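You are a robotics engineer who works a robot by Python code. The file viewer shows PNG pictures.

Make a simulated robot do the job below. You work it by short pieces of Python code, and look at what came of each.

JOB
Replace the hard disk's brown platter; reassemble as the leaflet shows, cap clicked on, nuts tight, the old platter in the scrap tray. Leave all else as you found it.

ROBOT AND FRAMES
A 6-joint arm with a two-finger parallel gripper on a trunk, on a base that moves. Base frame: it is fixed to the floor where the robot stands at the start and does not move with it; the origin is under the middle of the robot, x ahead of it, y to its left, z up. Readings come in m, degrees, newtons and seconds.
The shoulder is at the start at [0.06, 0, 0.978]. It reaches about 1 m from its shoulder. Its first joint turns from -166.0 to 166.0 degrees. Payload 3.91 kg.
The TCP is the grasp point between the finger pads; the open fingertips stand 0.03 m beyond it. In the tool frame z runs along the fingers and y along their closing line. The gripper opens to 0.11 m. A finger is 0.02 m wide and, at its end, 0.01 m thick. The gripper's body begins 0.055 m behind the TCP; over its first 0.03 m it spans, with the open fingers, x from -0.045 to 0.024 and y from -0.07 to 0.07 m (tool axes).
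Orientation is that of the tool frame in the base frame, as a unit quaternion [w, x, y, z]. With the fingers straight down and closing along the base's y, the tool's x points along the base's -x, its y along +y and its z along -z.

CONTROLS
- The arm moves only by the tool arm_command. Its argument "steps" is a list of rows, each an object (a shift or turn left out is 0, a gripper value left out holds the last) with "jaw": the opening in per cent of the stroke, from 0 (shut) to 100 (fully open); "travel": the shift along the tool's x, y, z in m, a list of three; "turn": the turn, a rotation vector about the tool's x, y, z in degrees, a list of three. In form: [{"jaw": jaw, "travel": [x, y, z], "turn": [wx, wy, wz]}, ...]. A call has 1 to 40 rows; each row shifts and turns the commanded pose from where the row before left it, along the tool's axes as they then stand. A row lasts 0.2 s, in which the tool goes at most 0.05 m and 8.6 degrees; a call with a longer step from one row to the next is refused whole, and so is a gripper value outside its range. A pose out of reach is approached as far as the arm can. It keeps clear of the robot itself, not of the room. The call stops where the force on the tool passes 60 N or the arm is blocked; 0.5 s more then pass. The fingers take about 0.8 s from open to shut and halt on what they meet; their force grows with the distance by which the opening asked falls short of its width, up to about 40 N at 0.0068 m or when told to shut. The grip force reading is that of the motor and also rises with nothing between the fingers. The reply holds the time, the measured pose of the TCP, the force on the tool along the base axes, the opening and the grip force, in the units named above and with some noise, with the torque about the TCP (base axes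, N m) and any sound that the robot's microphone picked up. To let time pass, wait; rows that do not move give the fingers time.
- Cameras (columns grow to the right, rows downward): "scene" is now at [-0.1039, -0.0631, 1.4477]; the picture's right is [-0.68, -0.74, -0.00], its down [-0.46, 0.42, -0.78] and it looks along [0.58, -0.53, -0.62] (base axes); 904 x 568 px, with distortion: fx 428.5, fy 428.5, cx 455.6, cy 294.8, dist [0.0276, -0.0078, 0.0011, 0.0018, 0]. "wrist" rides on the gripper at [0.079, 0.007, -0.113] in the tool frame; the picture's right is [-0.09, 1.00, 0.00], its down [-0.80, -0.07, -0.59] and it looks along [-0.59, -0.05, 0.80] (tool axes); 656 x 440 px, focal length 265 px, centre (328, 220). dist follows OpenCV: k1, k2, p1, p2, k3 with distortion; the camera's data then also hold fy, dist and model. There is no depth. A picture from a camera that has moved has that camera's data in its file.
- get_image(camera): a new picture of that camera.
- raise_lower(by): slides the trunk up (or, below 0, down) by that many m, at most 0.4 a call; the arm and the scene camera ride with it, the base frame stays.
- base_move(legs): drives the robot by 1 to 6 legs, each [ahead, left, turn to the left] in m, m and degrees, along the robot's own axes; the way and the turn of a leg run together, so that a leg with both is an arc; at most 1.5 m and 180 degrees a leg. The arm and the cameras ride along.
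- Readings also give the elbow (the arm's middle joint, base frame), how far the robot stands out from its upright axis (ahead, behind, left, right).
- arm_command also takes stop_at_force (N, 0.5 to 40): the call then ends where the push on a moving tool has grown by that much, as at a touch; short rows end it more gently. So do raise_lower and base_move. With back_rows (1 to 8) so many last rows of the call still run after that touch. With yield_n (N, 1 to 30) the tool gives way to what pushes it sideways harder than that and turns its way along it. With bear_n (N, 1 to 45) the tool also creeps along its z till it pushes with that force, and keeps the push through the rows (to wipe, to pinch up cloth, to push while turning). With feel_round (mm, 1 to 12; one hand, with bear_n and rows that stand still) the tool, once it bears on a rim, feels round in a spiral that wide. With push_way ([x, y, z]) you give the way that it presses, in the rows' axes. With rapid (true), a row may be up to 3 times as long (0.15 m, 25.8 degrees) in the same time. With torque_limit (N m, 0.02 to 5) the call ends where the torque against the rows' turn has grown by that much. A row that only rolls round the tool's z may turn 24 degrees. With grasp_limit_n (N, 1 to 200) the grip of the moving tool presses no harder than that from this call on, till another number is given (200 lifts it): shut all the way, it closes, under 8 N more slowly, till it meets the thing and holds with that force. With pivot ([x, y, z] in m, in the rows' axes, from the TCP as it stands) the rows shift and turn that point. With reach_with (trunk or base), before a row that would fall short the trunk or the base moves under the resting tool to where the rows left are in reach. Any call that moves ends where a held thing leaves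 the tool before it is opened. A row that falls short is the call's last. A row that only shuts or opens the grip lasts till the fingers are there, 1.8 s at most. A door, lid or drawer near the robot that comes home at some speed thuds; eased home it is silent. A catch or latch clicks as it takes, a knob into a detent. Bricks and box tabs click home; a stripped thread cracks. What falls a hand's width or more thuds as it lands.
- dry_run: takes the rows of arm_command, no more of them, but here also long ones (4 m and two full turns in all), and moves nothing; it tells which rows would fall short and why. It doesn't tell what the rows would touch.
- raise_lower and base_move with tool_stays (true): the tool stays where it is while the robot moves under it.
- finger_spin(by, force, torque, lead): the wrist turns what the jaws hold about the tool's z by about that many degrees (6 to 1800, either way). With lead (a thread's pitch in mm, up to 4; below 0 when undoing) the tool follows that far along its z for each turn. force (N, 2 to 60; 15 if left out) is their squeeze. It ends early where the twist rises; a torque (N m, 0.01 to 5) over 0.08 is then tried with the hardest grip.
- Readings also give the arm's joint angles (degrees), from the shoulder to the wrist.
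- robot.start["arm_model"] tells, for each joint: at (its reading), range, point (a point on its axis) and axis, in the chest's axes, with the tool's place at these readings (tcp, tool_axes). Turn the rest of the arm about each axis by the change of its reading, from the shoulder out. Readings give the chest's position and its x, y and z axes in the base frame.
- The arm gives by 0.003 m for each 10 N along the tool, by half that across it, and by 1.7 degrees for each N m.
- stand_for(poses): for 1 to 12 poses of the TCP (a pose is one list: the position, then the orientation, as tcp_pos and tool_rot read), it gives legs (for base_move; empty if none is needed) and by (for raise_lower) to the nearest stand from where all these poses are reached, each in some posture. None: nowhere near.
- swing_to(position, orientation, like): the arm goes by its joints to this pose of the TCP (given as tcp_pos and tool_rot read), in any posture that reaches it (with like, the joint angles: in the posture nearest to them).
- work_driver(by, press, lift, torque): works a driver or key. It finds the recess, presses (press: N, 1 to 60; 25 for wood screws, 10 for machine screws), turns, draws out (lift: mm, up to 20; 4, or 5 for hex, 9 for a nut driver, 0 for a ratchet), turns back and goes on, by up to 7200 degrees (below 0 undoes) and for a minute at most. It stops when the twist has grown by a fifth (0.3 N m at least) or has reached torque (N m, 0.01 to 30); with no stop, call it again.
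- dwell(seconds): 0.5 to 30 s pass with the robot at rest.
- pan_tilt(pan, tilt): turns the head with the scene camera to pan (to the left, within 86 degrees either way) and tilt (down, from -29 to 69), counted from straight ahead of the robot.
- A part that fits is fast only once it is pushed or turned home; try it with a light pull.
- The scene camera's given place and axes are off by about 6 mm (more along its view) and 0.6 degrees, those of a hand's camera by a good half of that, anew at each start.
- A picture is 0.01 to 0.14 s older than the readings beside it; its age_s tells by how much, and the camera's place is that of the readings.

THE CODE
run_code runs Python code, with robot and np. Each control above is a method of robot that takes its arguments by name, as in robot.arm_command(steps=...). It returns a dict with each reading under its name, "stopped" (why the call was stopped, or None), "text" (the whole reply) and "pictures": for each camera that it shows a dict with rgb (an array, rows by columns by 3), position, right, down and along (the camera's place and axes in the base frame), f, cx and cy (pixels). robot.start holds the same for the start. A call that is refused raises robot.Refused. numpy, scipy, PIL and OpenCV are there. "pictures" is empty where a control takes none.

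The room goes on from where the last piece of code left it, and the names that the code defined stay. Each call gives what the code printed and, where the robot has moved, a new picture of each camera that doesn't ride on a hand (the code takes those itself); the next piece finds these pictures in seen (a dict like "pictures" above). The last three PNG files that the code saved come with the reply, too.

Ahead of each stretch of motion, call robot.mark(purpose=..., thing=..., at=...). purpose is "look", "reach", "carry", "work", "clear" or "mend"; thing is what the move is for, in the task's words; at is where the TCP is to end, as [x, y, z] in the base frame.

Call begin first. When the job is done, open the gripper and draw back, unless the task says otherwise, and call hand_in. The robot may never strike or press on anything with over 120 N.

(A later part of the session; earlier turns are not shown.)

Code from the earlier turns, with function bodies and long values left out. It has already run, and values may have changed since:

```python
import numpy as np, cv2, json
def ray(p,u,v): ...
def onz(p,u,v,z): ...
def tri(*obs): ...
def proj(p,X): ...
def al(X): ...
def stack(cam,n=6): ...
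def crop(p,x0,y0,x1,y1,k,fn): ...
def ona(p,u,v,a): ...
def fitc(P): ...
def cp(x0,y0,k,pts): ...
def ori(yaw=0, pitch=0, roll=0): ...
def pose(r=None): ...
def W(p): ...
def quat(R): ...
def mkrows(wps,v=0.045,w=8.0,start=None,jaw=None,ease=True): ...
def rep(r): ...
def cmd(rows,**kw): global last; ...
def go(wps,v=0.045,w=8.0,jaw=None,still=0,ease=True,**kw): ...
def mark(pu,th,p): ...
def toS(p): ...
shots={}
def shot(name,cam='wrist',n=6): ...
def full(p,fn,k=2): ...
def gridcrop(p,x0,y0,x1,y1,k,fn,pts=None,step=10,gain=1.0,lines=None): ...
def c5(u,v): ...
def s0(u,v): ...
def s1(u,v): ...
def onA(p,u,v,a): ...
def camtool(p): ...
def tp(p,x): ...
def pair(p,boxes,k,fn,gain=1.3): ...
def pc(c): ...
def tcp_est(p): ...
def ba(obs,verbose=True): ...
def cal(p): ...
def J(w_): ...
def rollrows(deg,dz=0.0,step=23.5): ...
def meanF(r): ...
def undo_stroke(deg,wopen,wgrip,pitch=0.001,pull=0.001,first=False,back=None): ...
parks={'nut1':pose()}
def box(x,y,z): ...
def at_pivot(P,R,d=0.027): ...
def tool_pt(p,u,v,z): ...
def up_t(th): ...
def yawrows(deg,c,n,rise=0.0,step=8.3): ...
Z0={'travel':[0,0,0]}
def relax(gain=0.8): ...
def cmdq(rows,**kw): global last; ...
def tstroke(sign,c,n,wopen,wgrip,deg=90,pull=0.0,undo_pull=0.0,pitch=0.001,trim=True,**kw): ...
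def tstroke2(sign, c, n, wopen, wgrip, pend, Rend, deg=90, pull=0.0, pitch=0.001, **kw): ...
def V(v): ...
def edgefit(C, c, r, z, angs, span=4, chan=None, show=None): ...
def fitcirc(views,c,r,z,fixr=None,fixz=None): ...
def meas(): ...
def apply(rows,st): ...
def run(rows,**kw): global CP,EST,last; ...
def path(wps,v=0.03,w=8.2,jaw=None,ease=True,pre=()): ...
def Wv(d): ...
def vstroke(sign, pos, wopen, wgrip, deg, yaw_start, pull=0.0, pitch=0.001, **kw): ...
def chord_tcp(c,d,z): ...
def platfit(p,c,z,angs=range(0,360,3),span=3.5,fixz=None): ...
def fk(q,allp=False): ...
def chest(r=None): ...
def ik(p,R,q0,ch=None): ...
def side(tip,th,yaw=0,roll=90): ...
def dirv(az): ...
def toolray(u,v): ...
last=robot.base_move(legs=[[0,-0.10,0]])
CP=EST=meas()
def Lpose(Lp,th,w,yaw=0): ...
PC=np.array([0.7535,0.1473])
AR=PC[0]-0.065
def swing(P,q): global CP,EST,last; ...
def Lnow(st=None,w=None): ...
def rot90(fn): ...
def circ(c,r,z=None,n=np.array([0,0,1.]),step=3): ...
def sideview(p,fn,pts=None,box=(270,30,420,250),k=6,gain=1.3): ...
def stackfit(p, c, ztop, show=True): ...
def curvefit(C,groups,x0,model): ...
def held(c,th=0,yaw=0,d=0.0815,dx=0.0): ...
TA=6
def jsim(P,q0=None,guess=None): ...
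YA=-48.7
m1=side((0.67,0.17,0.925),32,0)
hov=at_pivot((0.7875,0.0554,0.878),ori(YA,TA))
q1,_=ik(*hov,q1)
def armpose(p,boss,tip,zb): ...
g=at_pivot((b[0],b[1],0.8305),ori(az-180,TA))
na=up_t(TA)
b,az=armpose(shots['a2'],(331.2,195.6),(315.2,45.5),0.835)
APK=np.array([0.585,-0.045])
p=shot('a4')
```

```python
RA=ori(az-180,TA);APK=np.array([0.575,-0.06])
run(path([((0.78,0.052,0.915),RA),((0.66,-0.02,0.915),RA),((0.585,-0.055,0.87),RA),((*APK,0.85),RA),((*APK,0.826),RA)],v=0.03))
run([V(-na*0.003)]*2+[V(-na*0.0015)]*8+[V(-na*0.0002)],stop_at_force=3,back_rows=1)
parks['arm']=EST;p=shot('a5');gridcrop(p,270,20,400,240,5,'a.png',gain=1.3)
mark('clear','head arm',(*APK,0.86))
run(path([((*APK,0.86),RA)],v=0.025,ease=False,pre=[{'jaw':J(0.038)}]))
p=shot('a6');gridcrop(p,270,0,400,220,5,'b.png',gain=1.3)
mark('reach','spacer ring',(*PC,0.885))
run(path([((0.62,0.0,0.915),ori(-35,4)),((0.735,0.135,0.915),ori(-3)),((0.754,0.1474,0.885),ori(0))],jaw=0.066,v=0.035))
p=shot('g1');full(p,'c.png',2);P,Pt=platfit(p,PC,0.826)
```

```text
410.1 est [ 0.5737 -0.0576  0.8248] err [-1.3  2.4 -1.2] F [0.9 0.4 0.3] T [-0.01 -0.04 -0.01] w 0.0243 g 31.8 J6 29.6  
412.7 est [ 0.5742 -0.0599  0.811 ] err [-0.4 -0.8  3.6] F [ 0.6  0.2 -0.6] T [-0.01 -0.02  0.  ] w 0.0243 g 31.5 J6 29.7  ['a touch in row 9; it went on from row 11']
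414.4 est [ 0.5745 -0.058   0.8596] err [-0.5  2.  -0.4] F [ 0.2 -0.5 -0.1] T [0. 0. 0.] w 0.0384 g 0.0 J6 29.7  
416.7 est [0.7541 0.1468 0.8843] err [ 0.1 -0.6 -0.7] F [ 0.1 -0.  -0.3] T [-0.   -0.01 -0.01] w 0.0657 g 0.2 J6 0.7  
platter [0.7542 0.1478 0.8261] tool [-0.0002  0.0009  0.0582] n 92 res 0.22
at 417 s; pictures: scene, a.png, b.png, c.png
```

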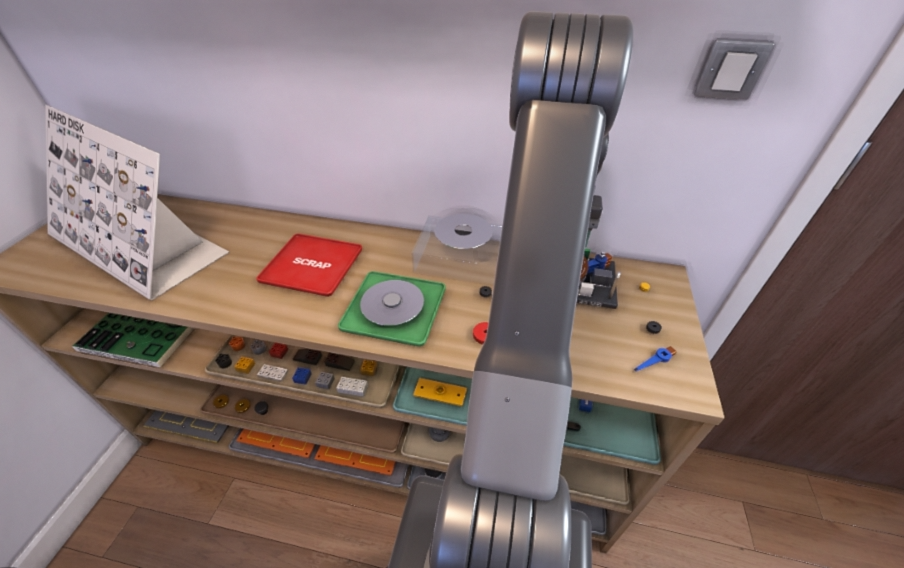

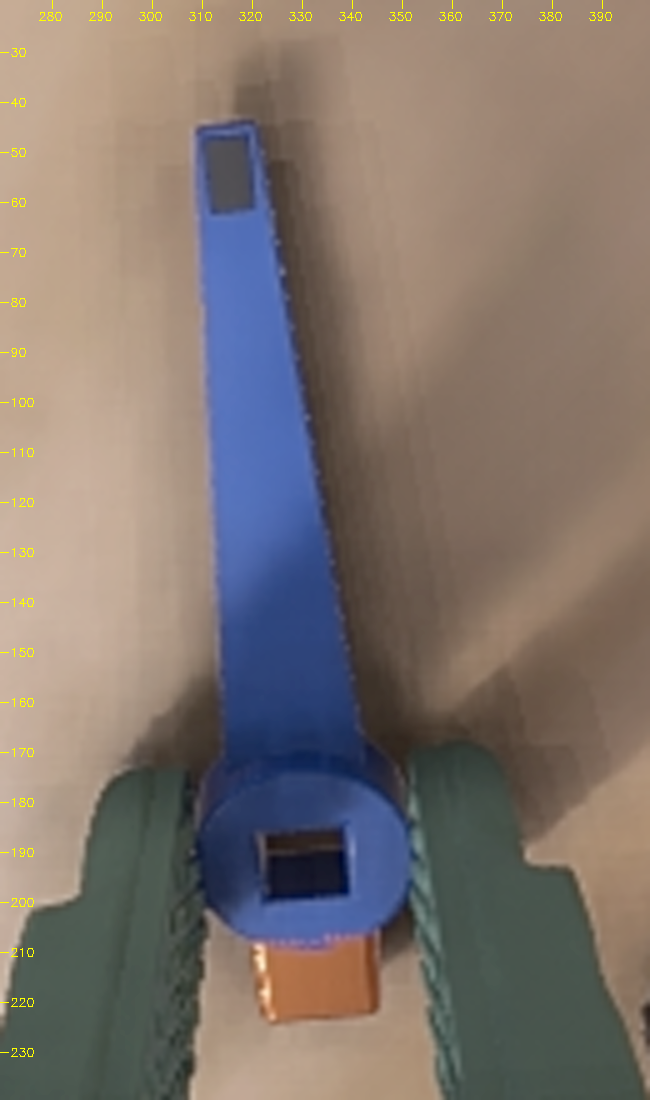

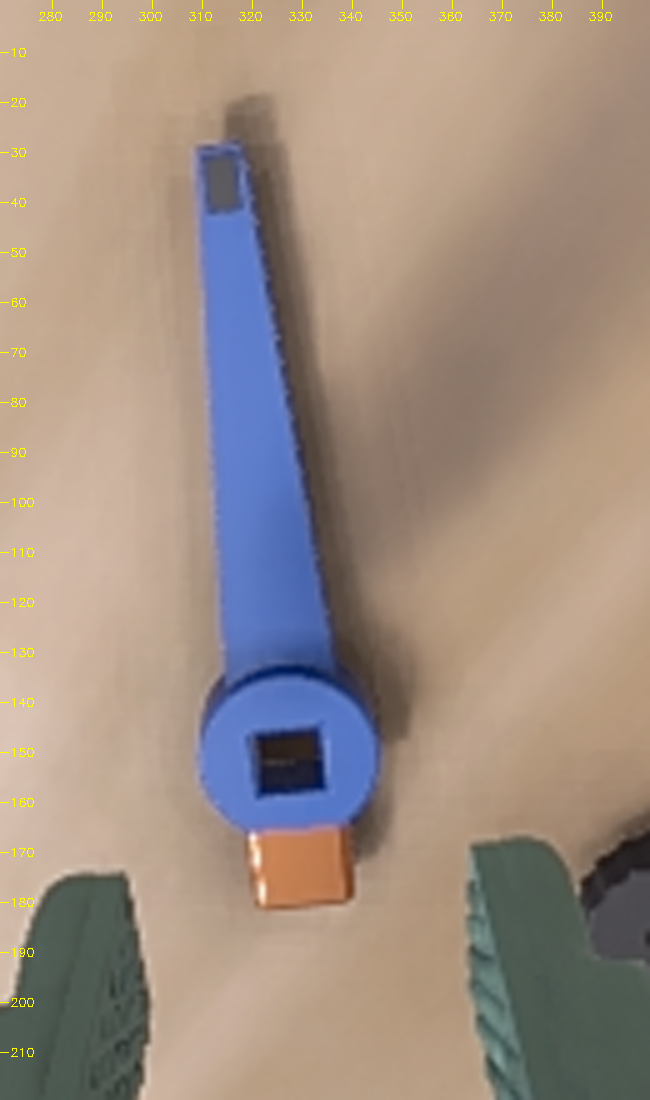

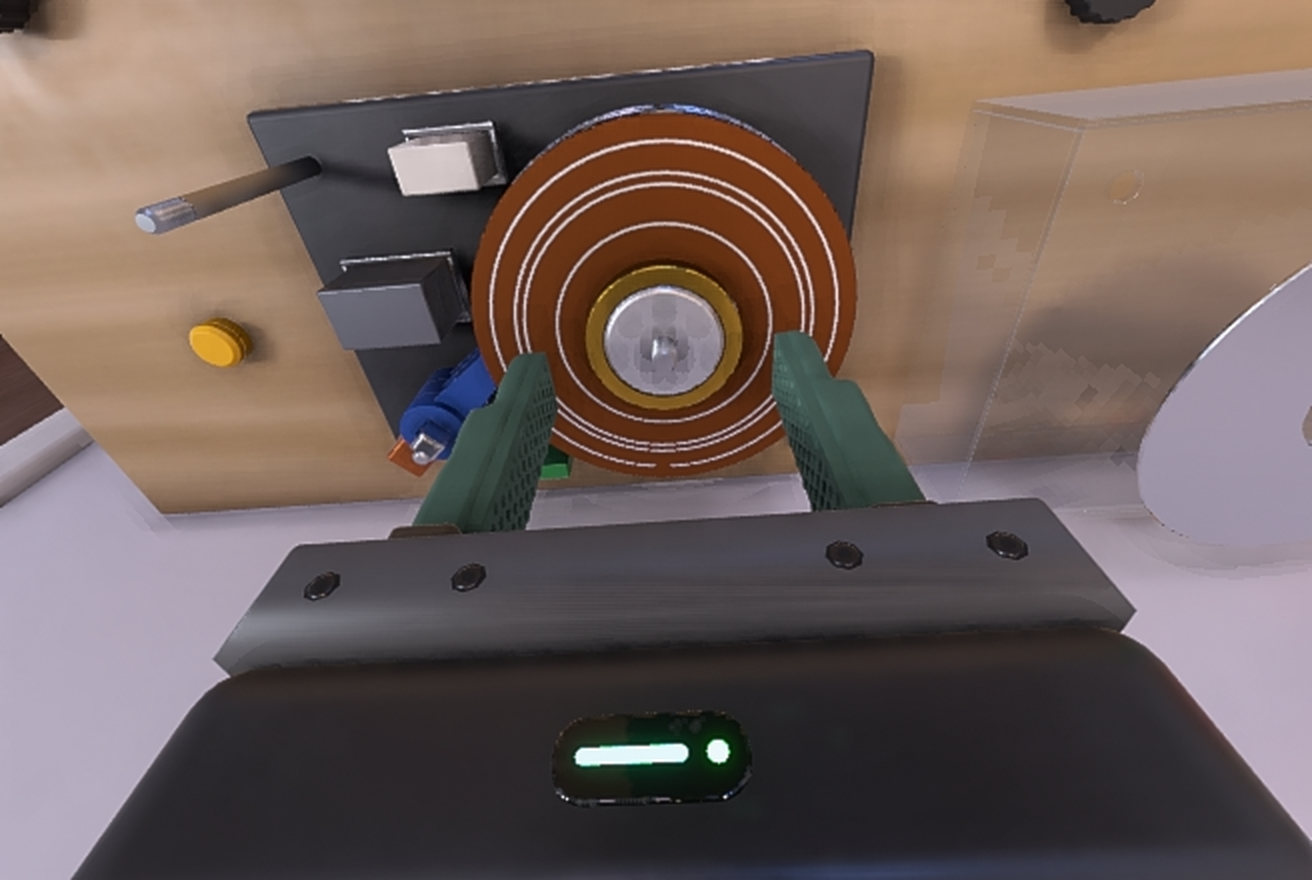

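```python
mark('reach','spacer ring',(*PC,0.8578))
run(path([((0.7541,0.1476,0.8578),ori(0))],v=0.01,jaw=0.062)+[Z0,{'jaw':J(0.047)},Z0,Z0])
p=shot('g2');gridcrop(p,260,120,400,240,7,'a.png',gain=1.2);P,Pt=platfit(p,PC,0.826);ring0=EST
GPK=np.array([0.615,0.04])
mark('carry','spacer ring',(*GPK,0.813))
r=run([V((0,0,-0.002))]*3+[V((0,0,-0.003))]*3+[V((0,0,-0.005))]*3+[Z0],stop_at_force=8)
p=shot('g3');gridcrop(p,260,120,400,240,7,'b.png',gain=1.2);P,Pt=platfit(p,PC,0.826)
```

```text
418.9 est [0.7539 0.1474 0.8579] err [-0.2 -0.2  0.1] F [ 0.4  0.8 -0.1] T [ 0.03 -0.04  0.02] w 0.051 g 23.5 J6 0.6  
platter [0.7538 0.1481 0.8261] tool [0.0001 0.0007 0.0318] n 100 res 0.16
421.1 est [0.7536 0.1473 0.8886] err [-0.5 -0.2  0.7] F [ 0.   0.1 -0.2] T [-0.01  0.   -0.01] w 0.051 g 23.2 J6 0.6  
platter [0.7534 0.1487 0.8259] tool [0.0001 0.0013 0.0627] n 104 res 0.15
at 421 s; pictures: scene, a.png, b.png
```

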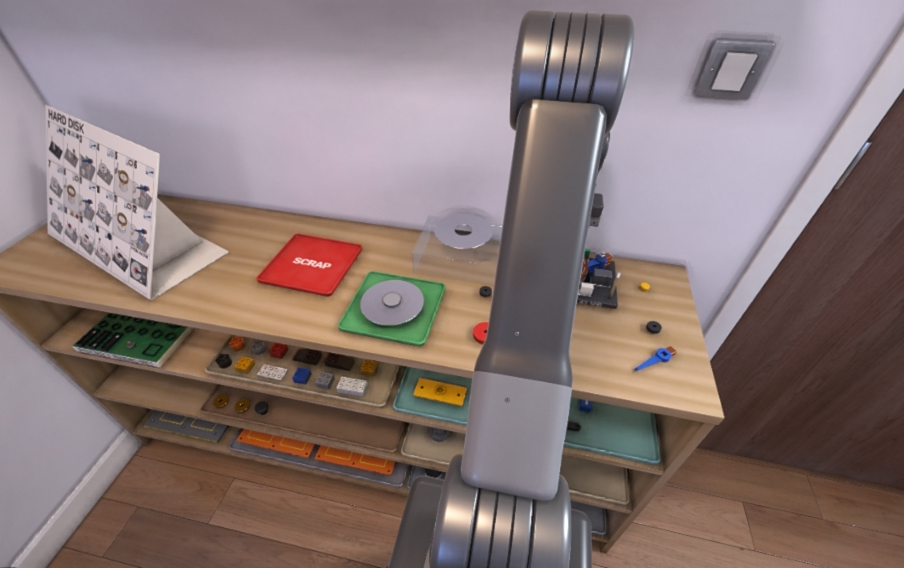

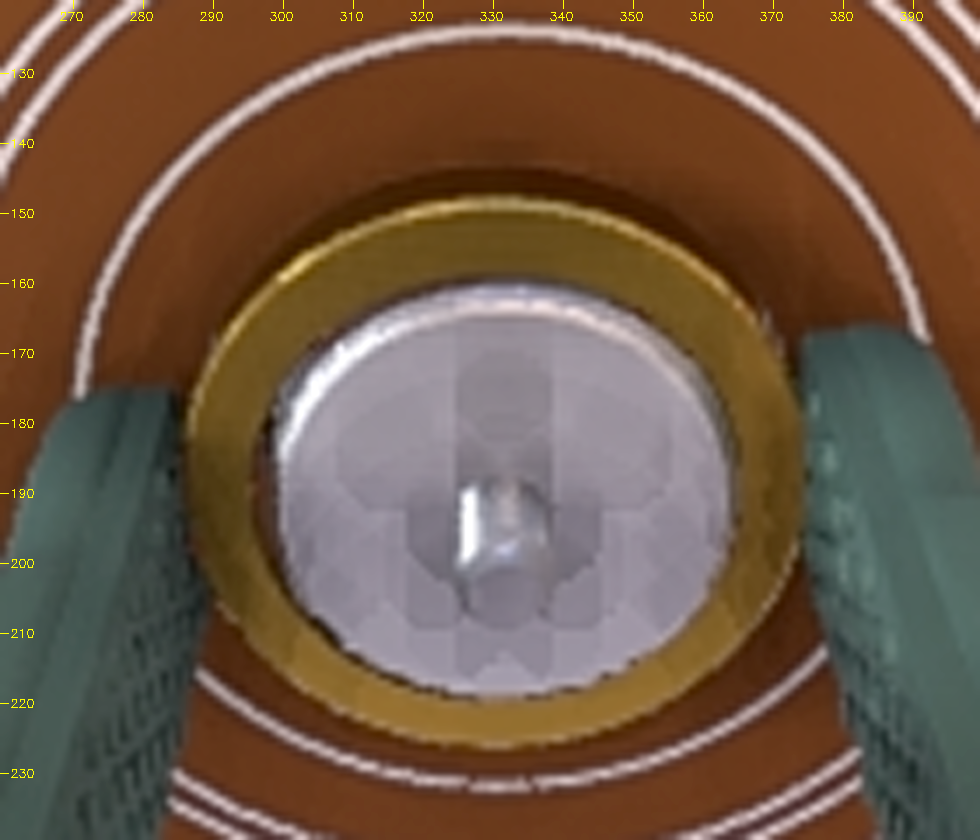

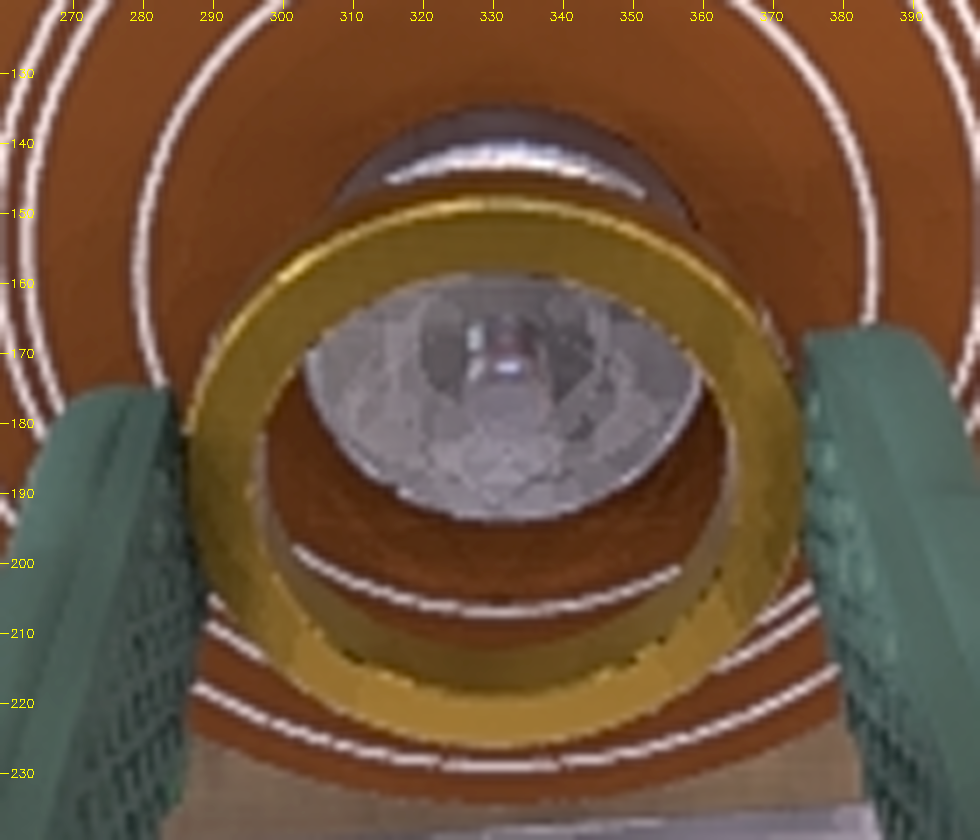

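```python
R00=ori(0)
run(path([((0.745,0.145,0.897),R00),((0.655,0.10,0.89),R00),((*GPK,0.85),R00),((*GPK,0.825),R00)],v=0.03))
run([V((0,0,0.003))]*2+[V((0,0,0.0015))]*8+[V((0,0,0.0002))],stop_at_force=3,back_rows=1)
parks['ring']=EST;p=shot('g4');gridcrop(p,260,120,400,240,7,'a.png',gain=1.2)
up=(np.array([0.625,0.10,0.94]),ori(0,15,45))
qa,_=ik(*up,last['joint angles']);print(qa)
pre=Lpose((AR-0.028,PC[1],0.842),35,0.016)
q1=jsim(pre,q0=qa,guess=[0,45,0,110,0,-30,90])
```

```text
423.4 est [0.6156 0.039  0.8261] err [ 0.6 -1.   1.1] F [-0.6  0.7 -0.3] T [ 0.    0.   -0.06] w 0.051 g 23.6 J6 -11.7  
426.2 est [0.6144 0.0403 0.8105] err [-0.6  0.7  3.2] F [-1.5 -0.2  0.4] T [0.02 0.02 0.  ] w 0.051 g 23.6 J6 -11.7  ['a touch in row 10; it went on from row 11']
[ 5.4424 27.776   0.     95.6671  2.2576 41.5539 37.9466]
[ -1.  40.   0. 119.   2. -34.  89.] 0.0
  tip [0.633 0.1   0.911] cam [0.533 0.164 1.039] rail [0.573 0.062 0.988]
  tip [0.645 0.105 0.893] cam [0.54  0.176 1.014] rail [0.575 0.071 0.963]
  tip [0.655 0.11  0.877] cam [0.547 0.187 0.991] rail [0.576 0.081 0.94 ]
  tip [0.662 0.115 0.865] cam [0.551 0.198 0.972] rail [0.576 0.092 0.919]
  tip [0.668 0.121 0.855] cam [0.554 0.208 0.957] rail [0.575 0.103 0.901]
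  tip [0.67  0.128 0.849] cam [0.555 0.217 0.946] rail [0.573 0.114 0.885]
  tip [0.671 0.134 0.846] cam [0.553 0.225 0.938] rail [0.57  0.125 0.872]
  tip [0.669 0.141 0.846] cam [0.549 0.232 0.935] rail [0.566 0.136 0.863]
  tip [0.665 0.147 0.849] cam [0.542 0.237 0.935] rail [0.56  0.147 0.856]
at 426 s; pictures: scene, a.png
```

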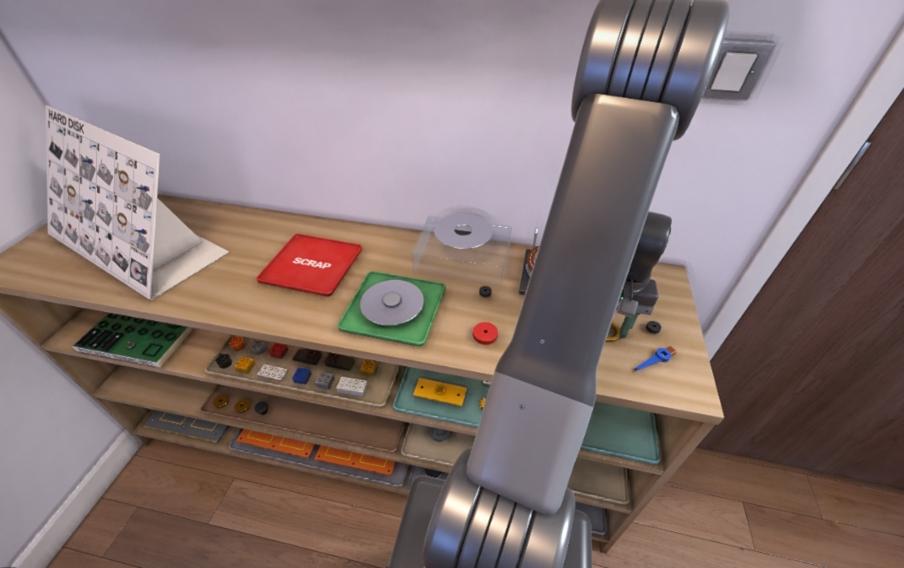

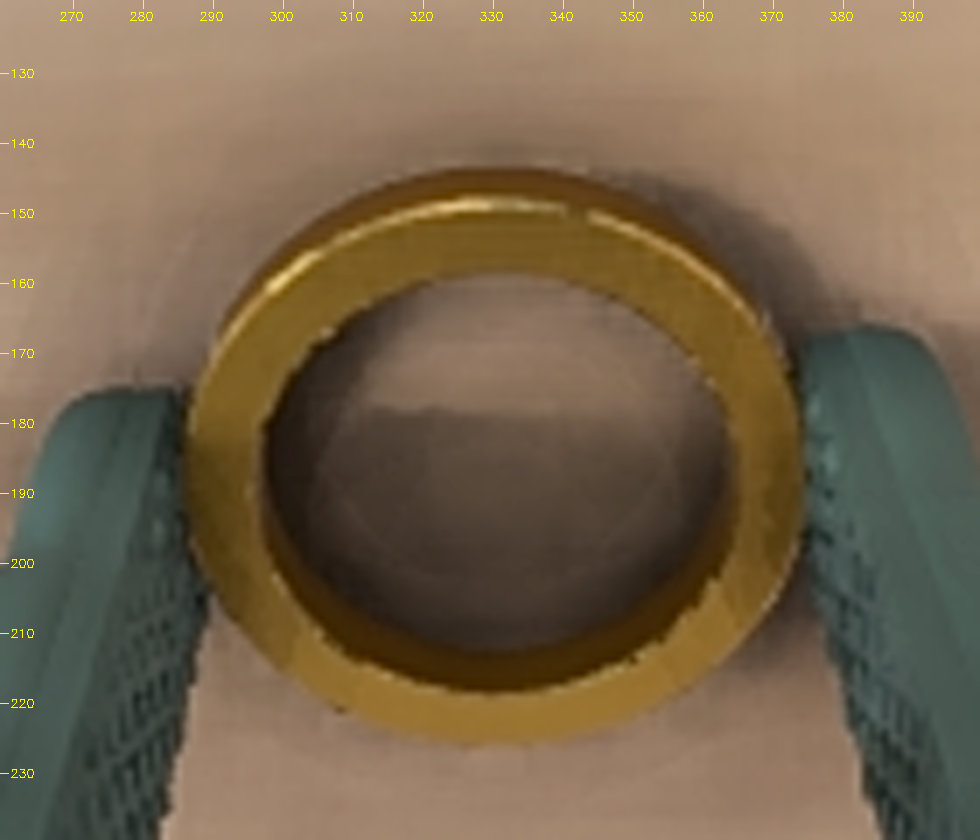

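```python
mark('clear','spacer ring',up[0])
run(path([((*GPK,0.85),R00),((0.618,0.07,0.91),ori(0,8,22)),up],v=0.035,pre=[{'jaw':J(0.064)}]))
mark('reach','brown platter',Lpose((0.6914,PC[1],0.822),35,0.016)[0])
pre=Lpose((AR-0.028,PC[1],0.842),35,0.016)
swing(pre,q1)
run(path([Lpose((AR-0.016,PC[1],0.830),35,0.016),Lpose((AR-0.007,PC[1],0.8222),35,0.016)],v=0.006,jaw=0.016)+[Z0]);print(Lnow())
p=shot('b1',n=8)
sideview(p,'b.png',box=(285,140,365,230),k=13);sideview(shots['s1'],'c.png',box=(285,140,365,230),k=13)
sideview(p,'a.png',np.vstack([circ(PC,0.065,0.8262-d) for d in(0,0.002,0.010,0.012)]))
```

```text
429.1 est [0.6253 0.0988 0.941 ] err [ 0.3 -1.2  1. ] F [ 0.4 -0.3 -0.2] T [ 0.02 -0.03 -0.01] w 0.0638 g 0.1 J6 37.8  
t 431.4 p [0.641  0.1474 0.8667] x [ 0.001  1.    -0.001] z [ 0.816 -0.001 -0.578] F [-0.9 -0.1  0. ] T [ 0.02 -0.03 -0.01] w 0.0638 g 0.1 J [-1.6, 40.0, 0.0, 118.7, 2.2, -33.7, 88.9] stop None
433.2 est [0.6623 0.1473 0.8457] err [ 0.8 -0.  -0.3] F [-0.2  0.5  0.7] T [-0.02  0.   -0.01] w 0.0161 g 0.0 J6 89.2  
[0.6823 0.1473 0.8219]
at 433 s; pictures: scene, b.png, c.png, a.png
```

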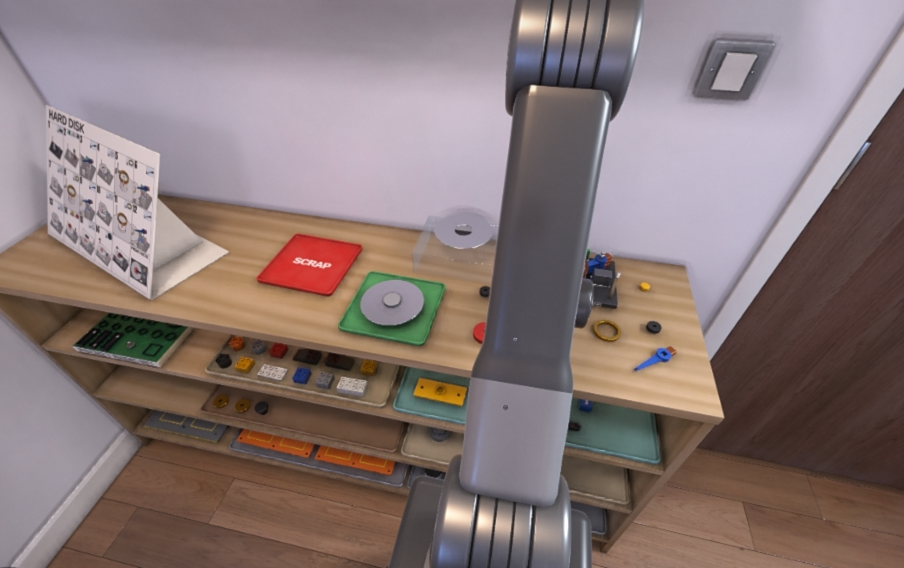

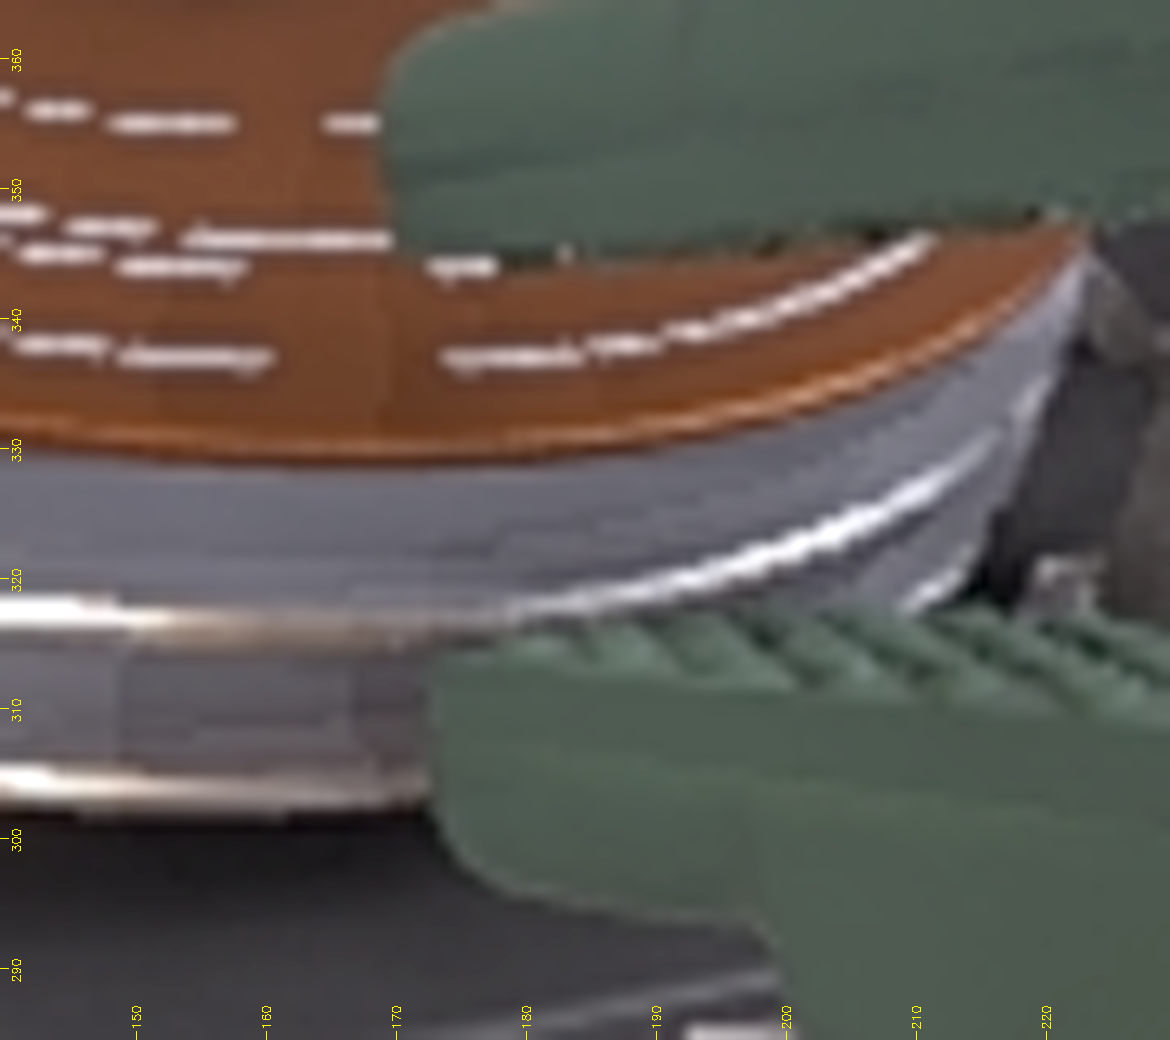

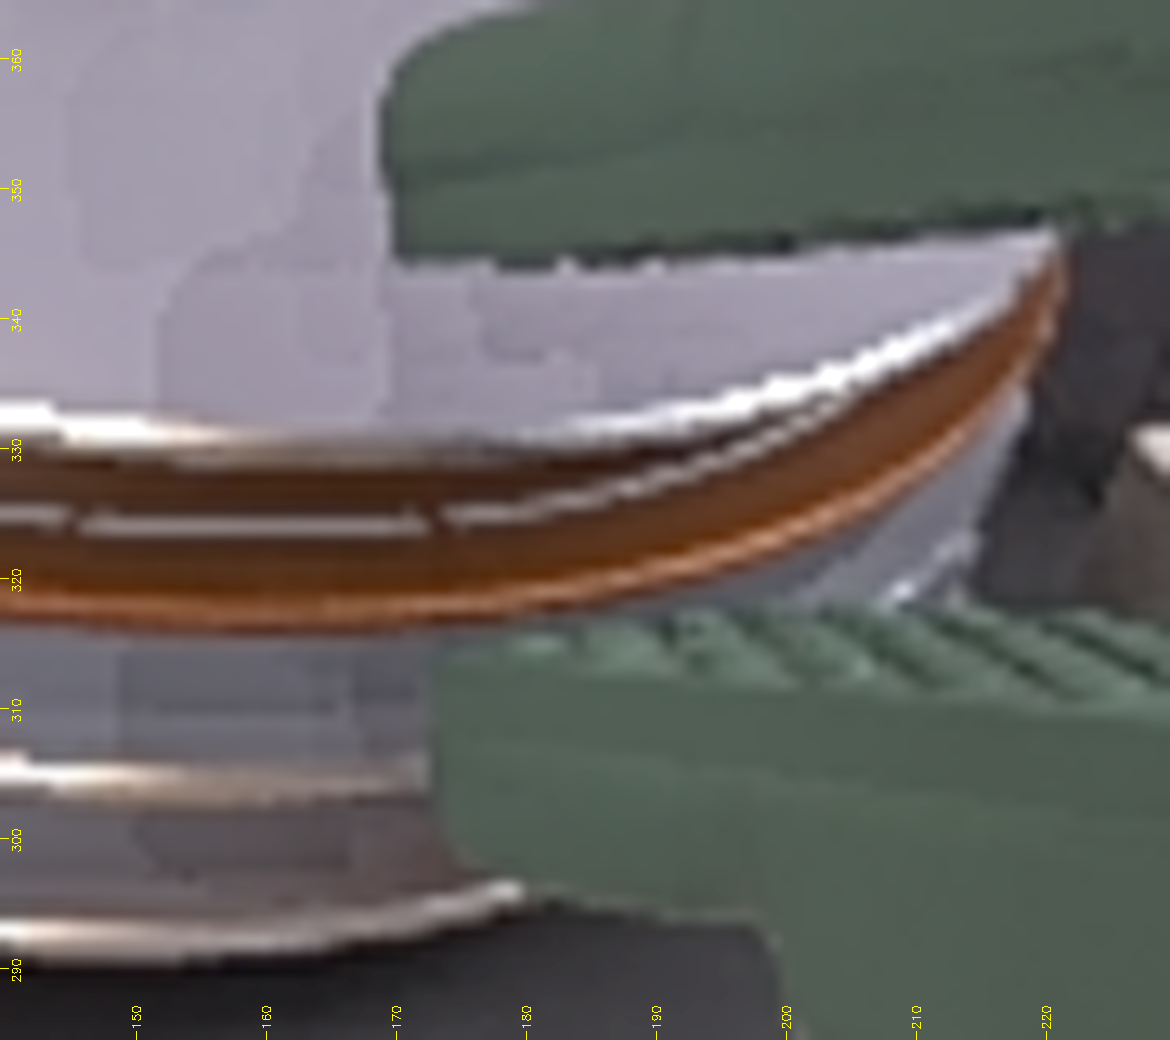

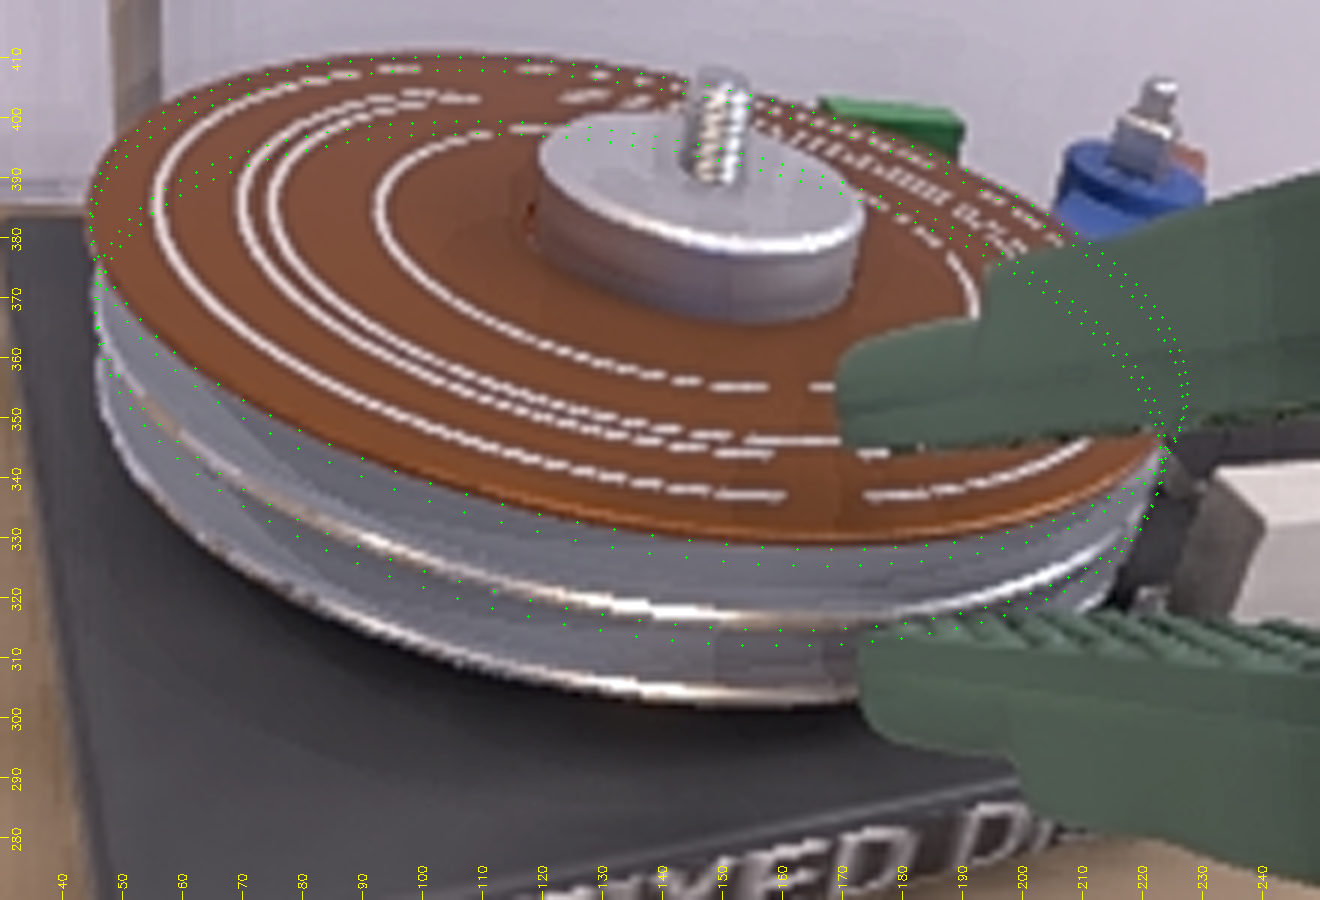

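```python
rows=[Wv((0.003,0,-0.0005)),Wv((0.003,0,0))]+[Wv((0.001,0,0))]*8+[Wv((-0.0002,0,0))]
run(rows,stop_at_force=1.5,back_rows=1);Lt=Lnow();print(Lt)
p=shot('b2',n=6);sideview(p,'b.png',box=(285,140,365,230),k=13)
mark('work','brown platter',EST[0]+[0.003,0,0.004])
run([V((0,0.0015,-0.0002)),V((0,0.0015,0)),V((0,0.0015,0)),V((0,0.001,0)),Z0,Z0],stop_at_force=3);print(Lnow())
p=shot('b3',n=6);sideview(p,'a.png')
```

```text
435.8 est [0.6718 0.1475 0.8473] err [-3.8  0.2  1.9] F [-0.1 -0.5  0. ] T [-0.   -0.04 -0.03] w 0.0161 g 0.1 J6 89.1  ['a touch in row 9; it went on from row 11']
[0.6917 0.1475 0.8235]
437.2 est [0.6748 0.147  0.8514] err [ 0.1 -0.5 -0.5] F [-0.3 -0.1 -0. ] T [ 0.    0.01 -0.02] w 0.0161 g 0.5 J6 89.0  
[0.6948 0.147  0.8276]
at 437 s; pictures: scene, b.png, a.png
```

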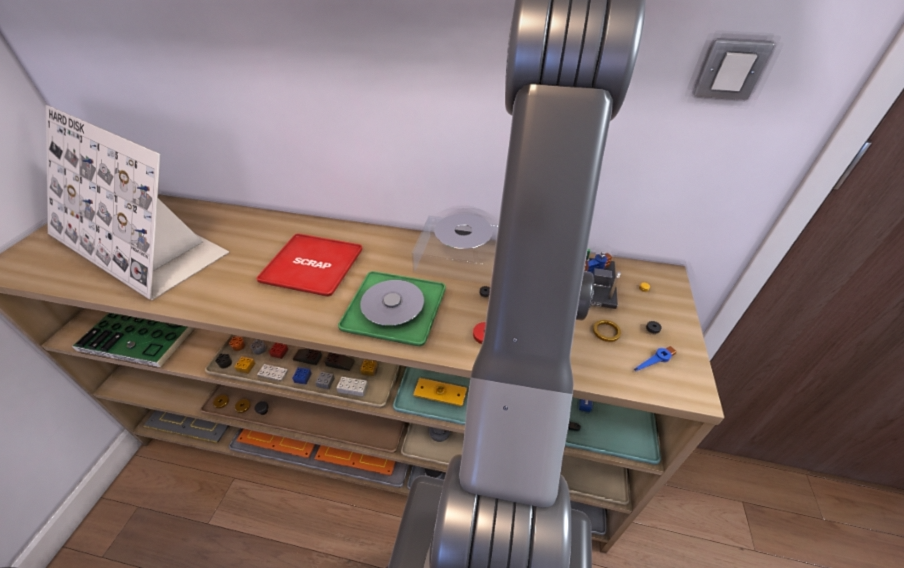

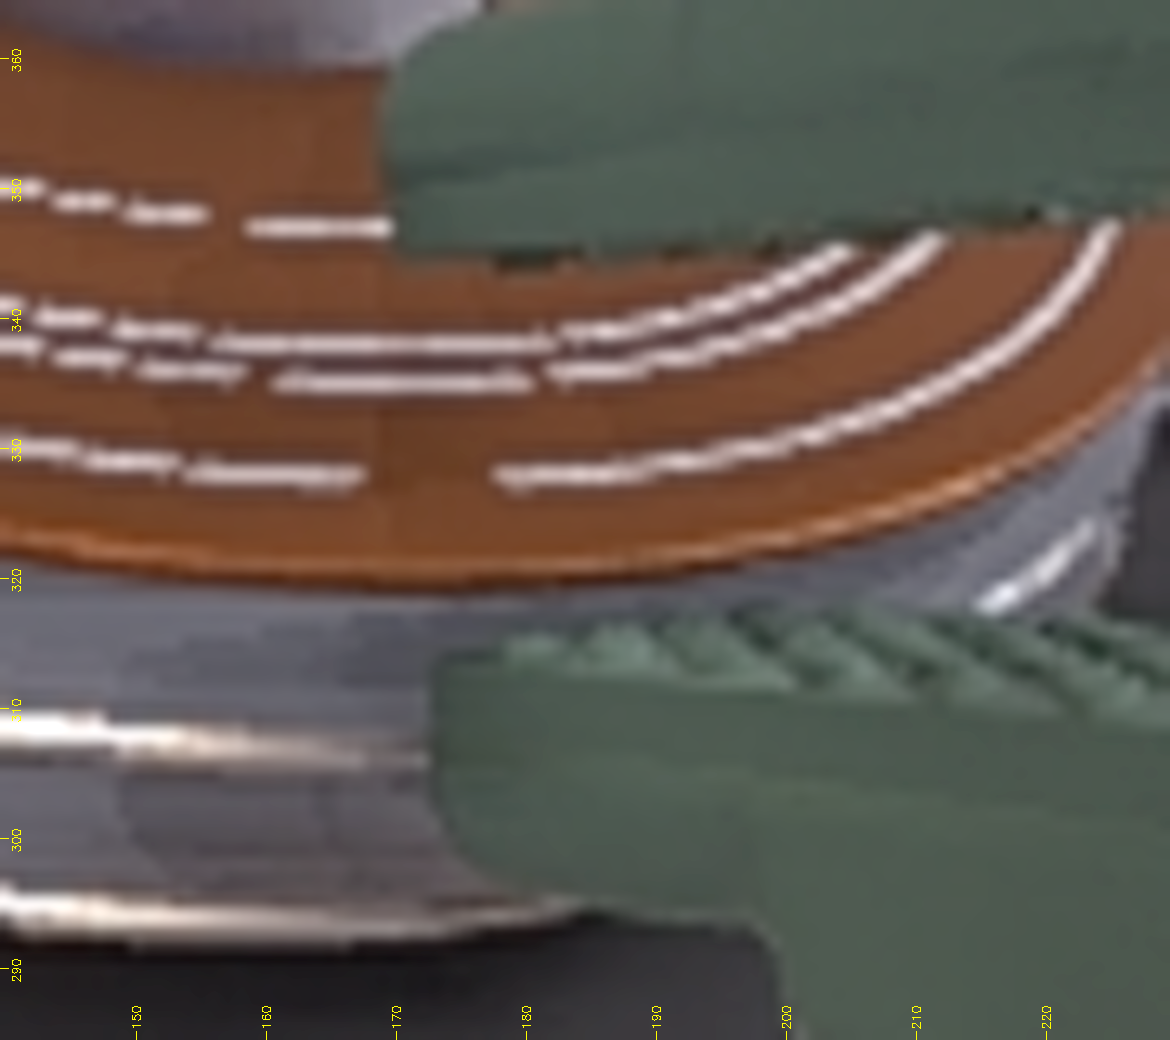

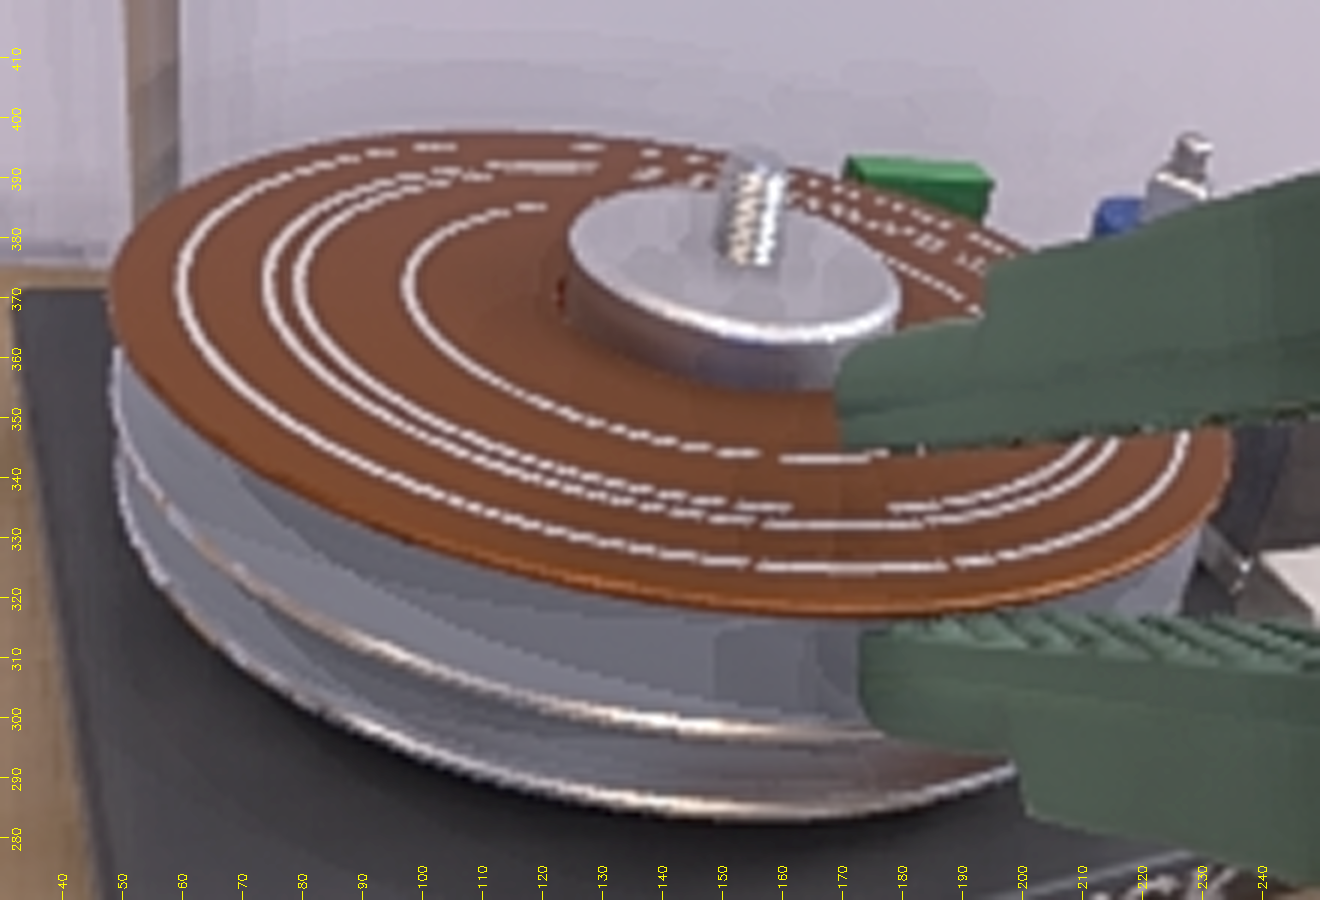

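```python
mark('reach','brown platter',Lpose((0.7018,PC[1],0.8308),4,0.016)[0])
wps=[Lpose((0.6948+0.007*s_,PC[1],0.8276+0.0032*min(1,s_*1.2)),35-31*s_,0.016) for s_ in np.linspace(0.125,1,8)]
r=run(path(wps,v=0.006,w=4.5)+[Z0],stop_at_force=4);print(Lnow())
p=shot('b4',n=6);sideview(p,'a.png',box=(260,20,400,260),k=6)
if not r['stopped']:
    mark('carry','brown platter',(0.62,0.66,0.84))
    run([{'jaw':J(0.010)},V((0,-0.002,0)),{'jaw':J(0.005),'travel':[0,-0.0015,0]},{'jaw':0.0},Z0,Z0])
    p=shot('b5',n=8);sideview(p,'b.png',box=(260,20,400,260),k=6);brown0=EST
```

```text
439.4 est [0.6712 0.148  0.84  ] err [-1.2  0.7 -0.9] F [ 0.5 -0.3  0.2] T [-0.   -0.02 -0.02] w 0.0161 g 0.1 J6 90.0  
[0.7005 0.148  0.8298]
441.1 est [0.6715 0.1474 0.836 ] err [-0.2 -0.2 -1.1] F [-0.5 -0.1  0.2] T [-0.04  0.06  0.01] w 0.001 g 39.7 J6 90.1
at 441 s; pictures: scene, a.png, b.png
```

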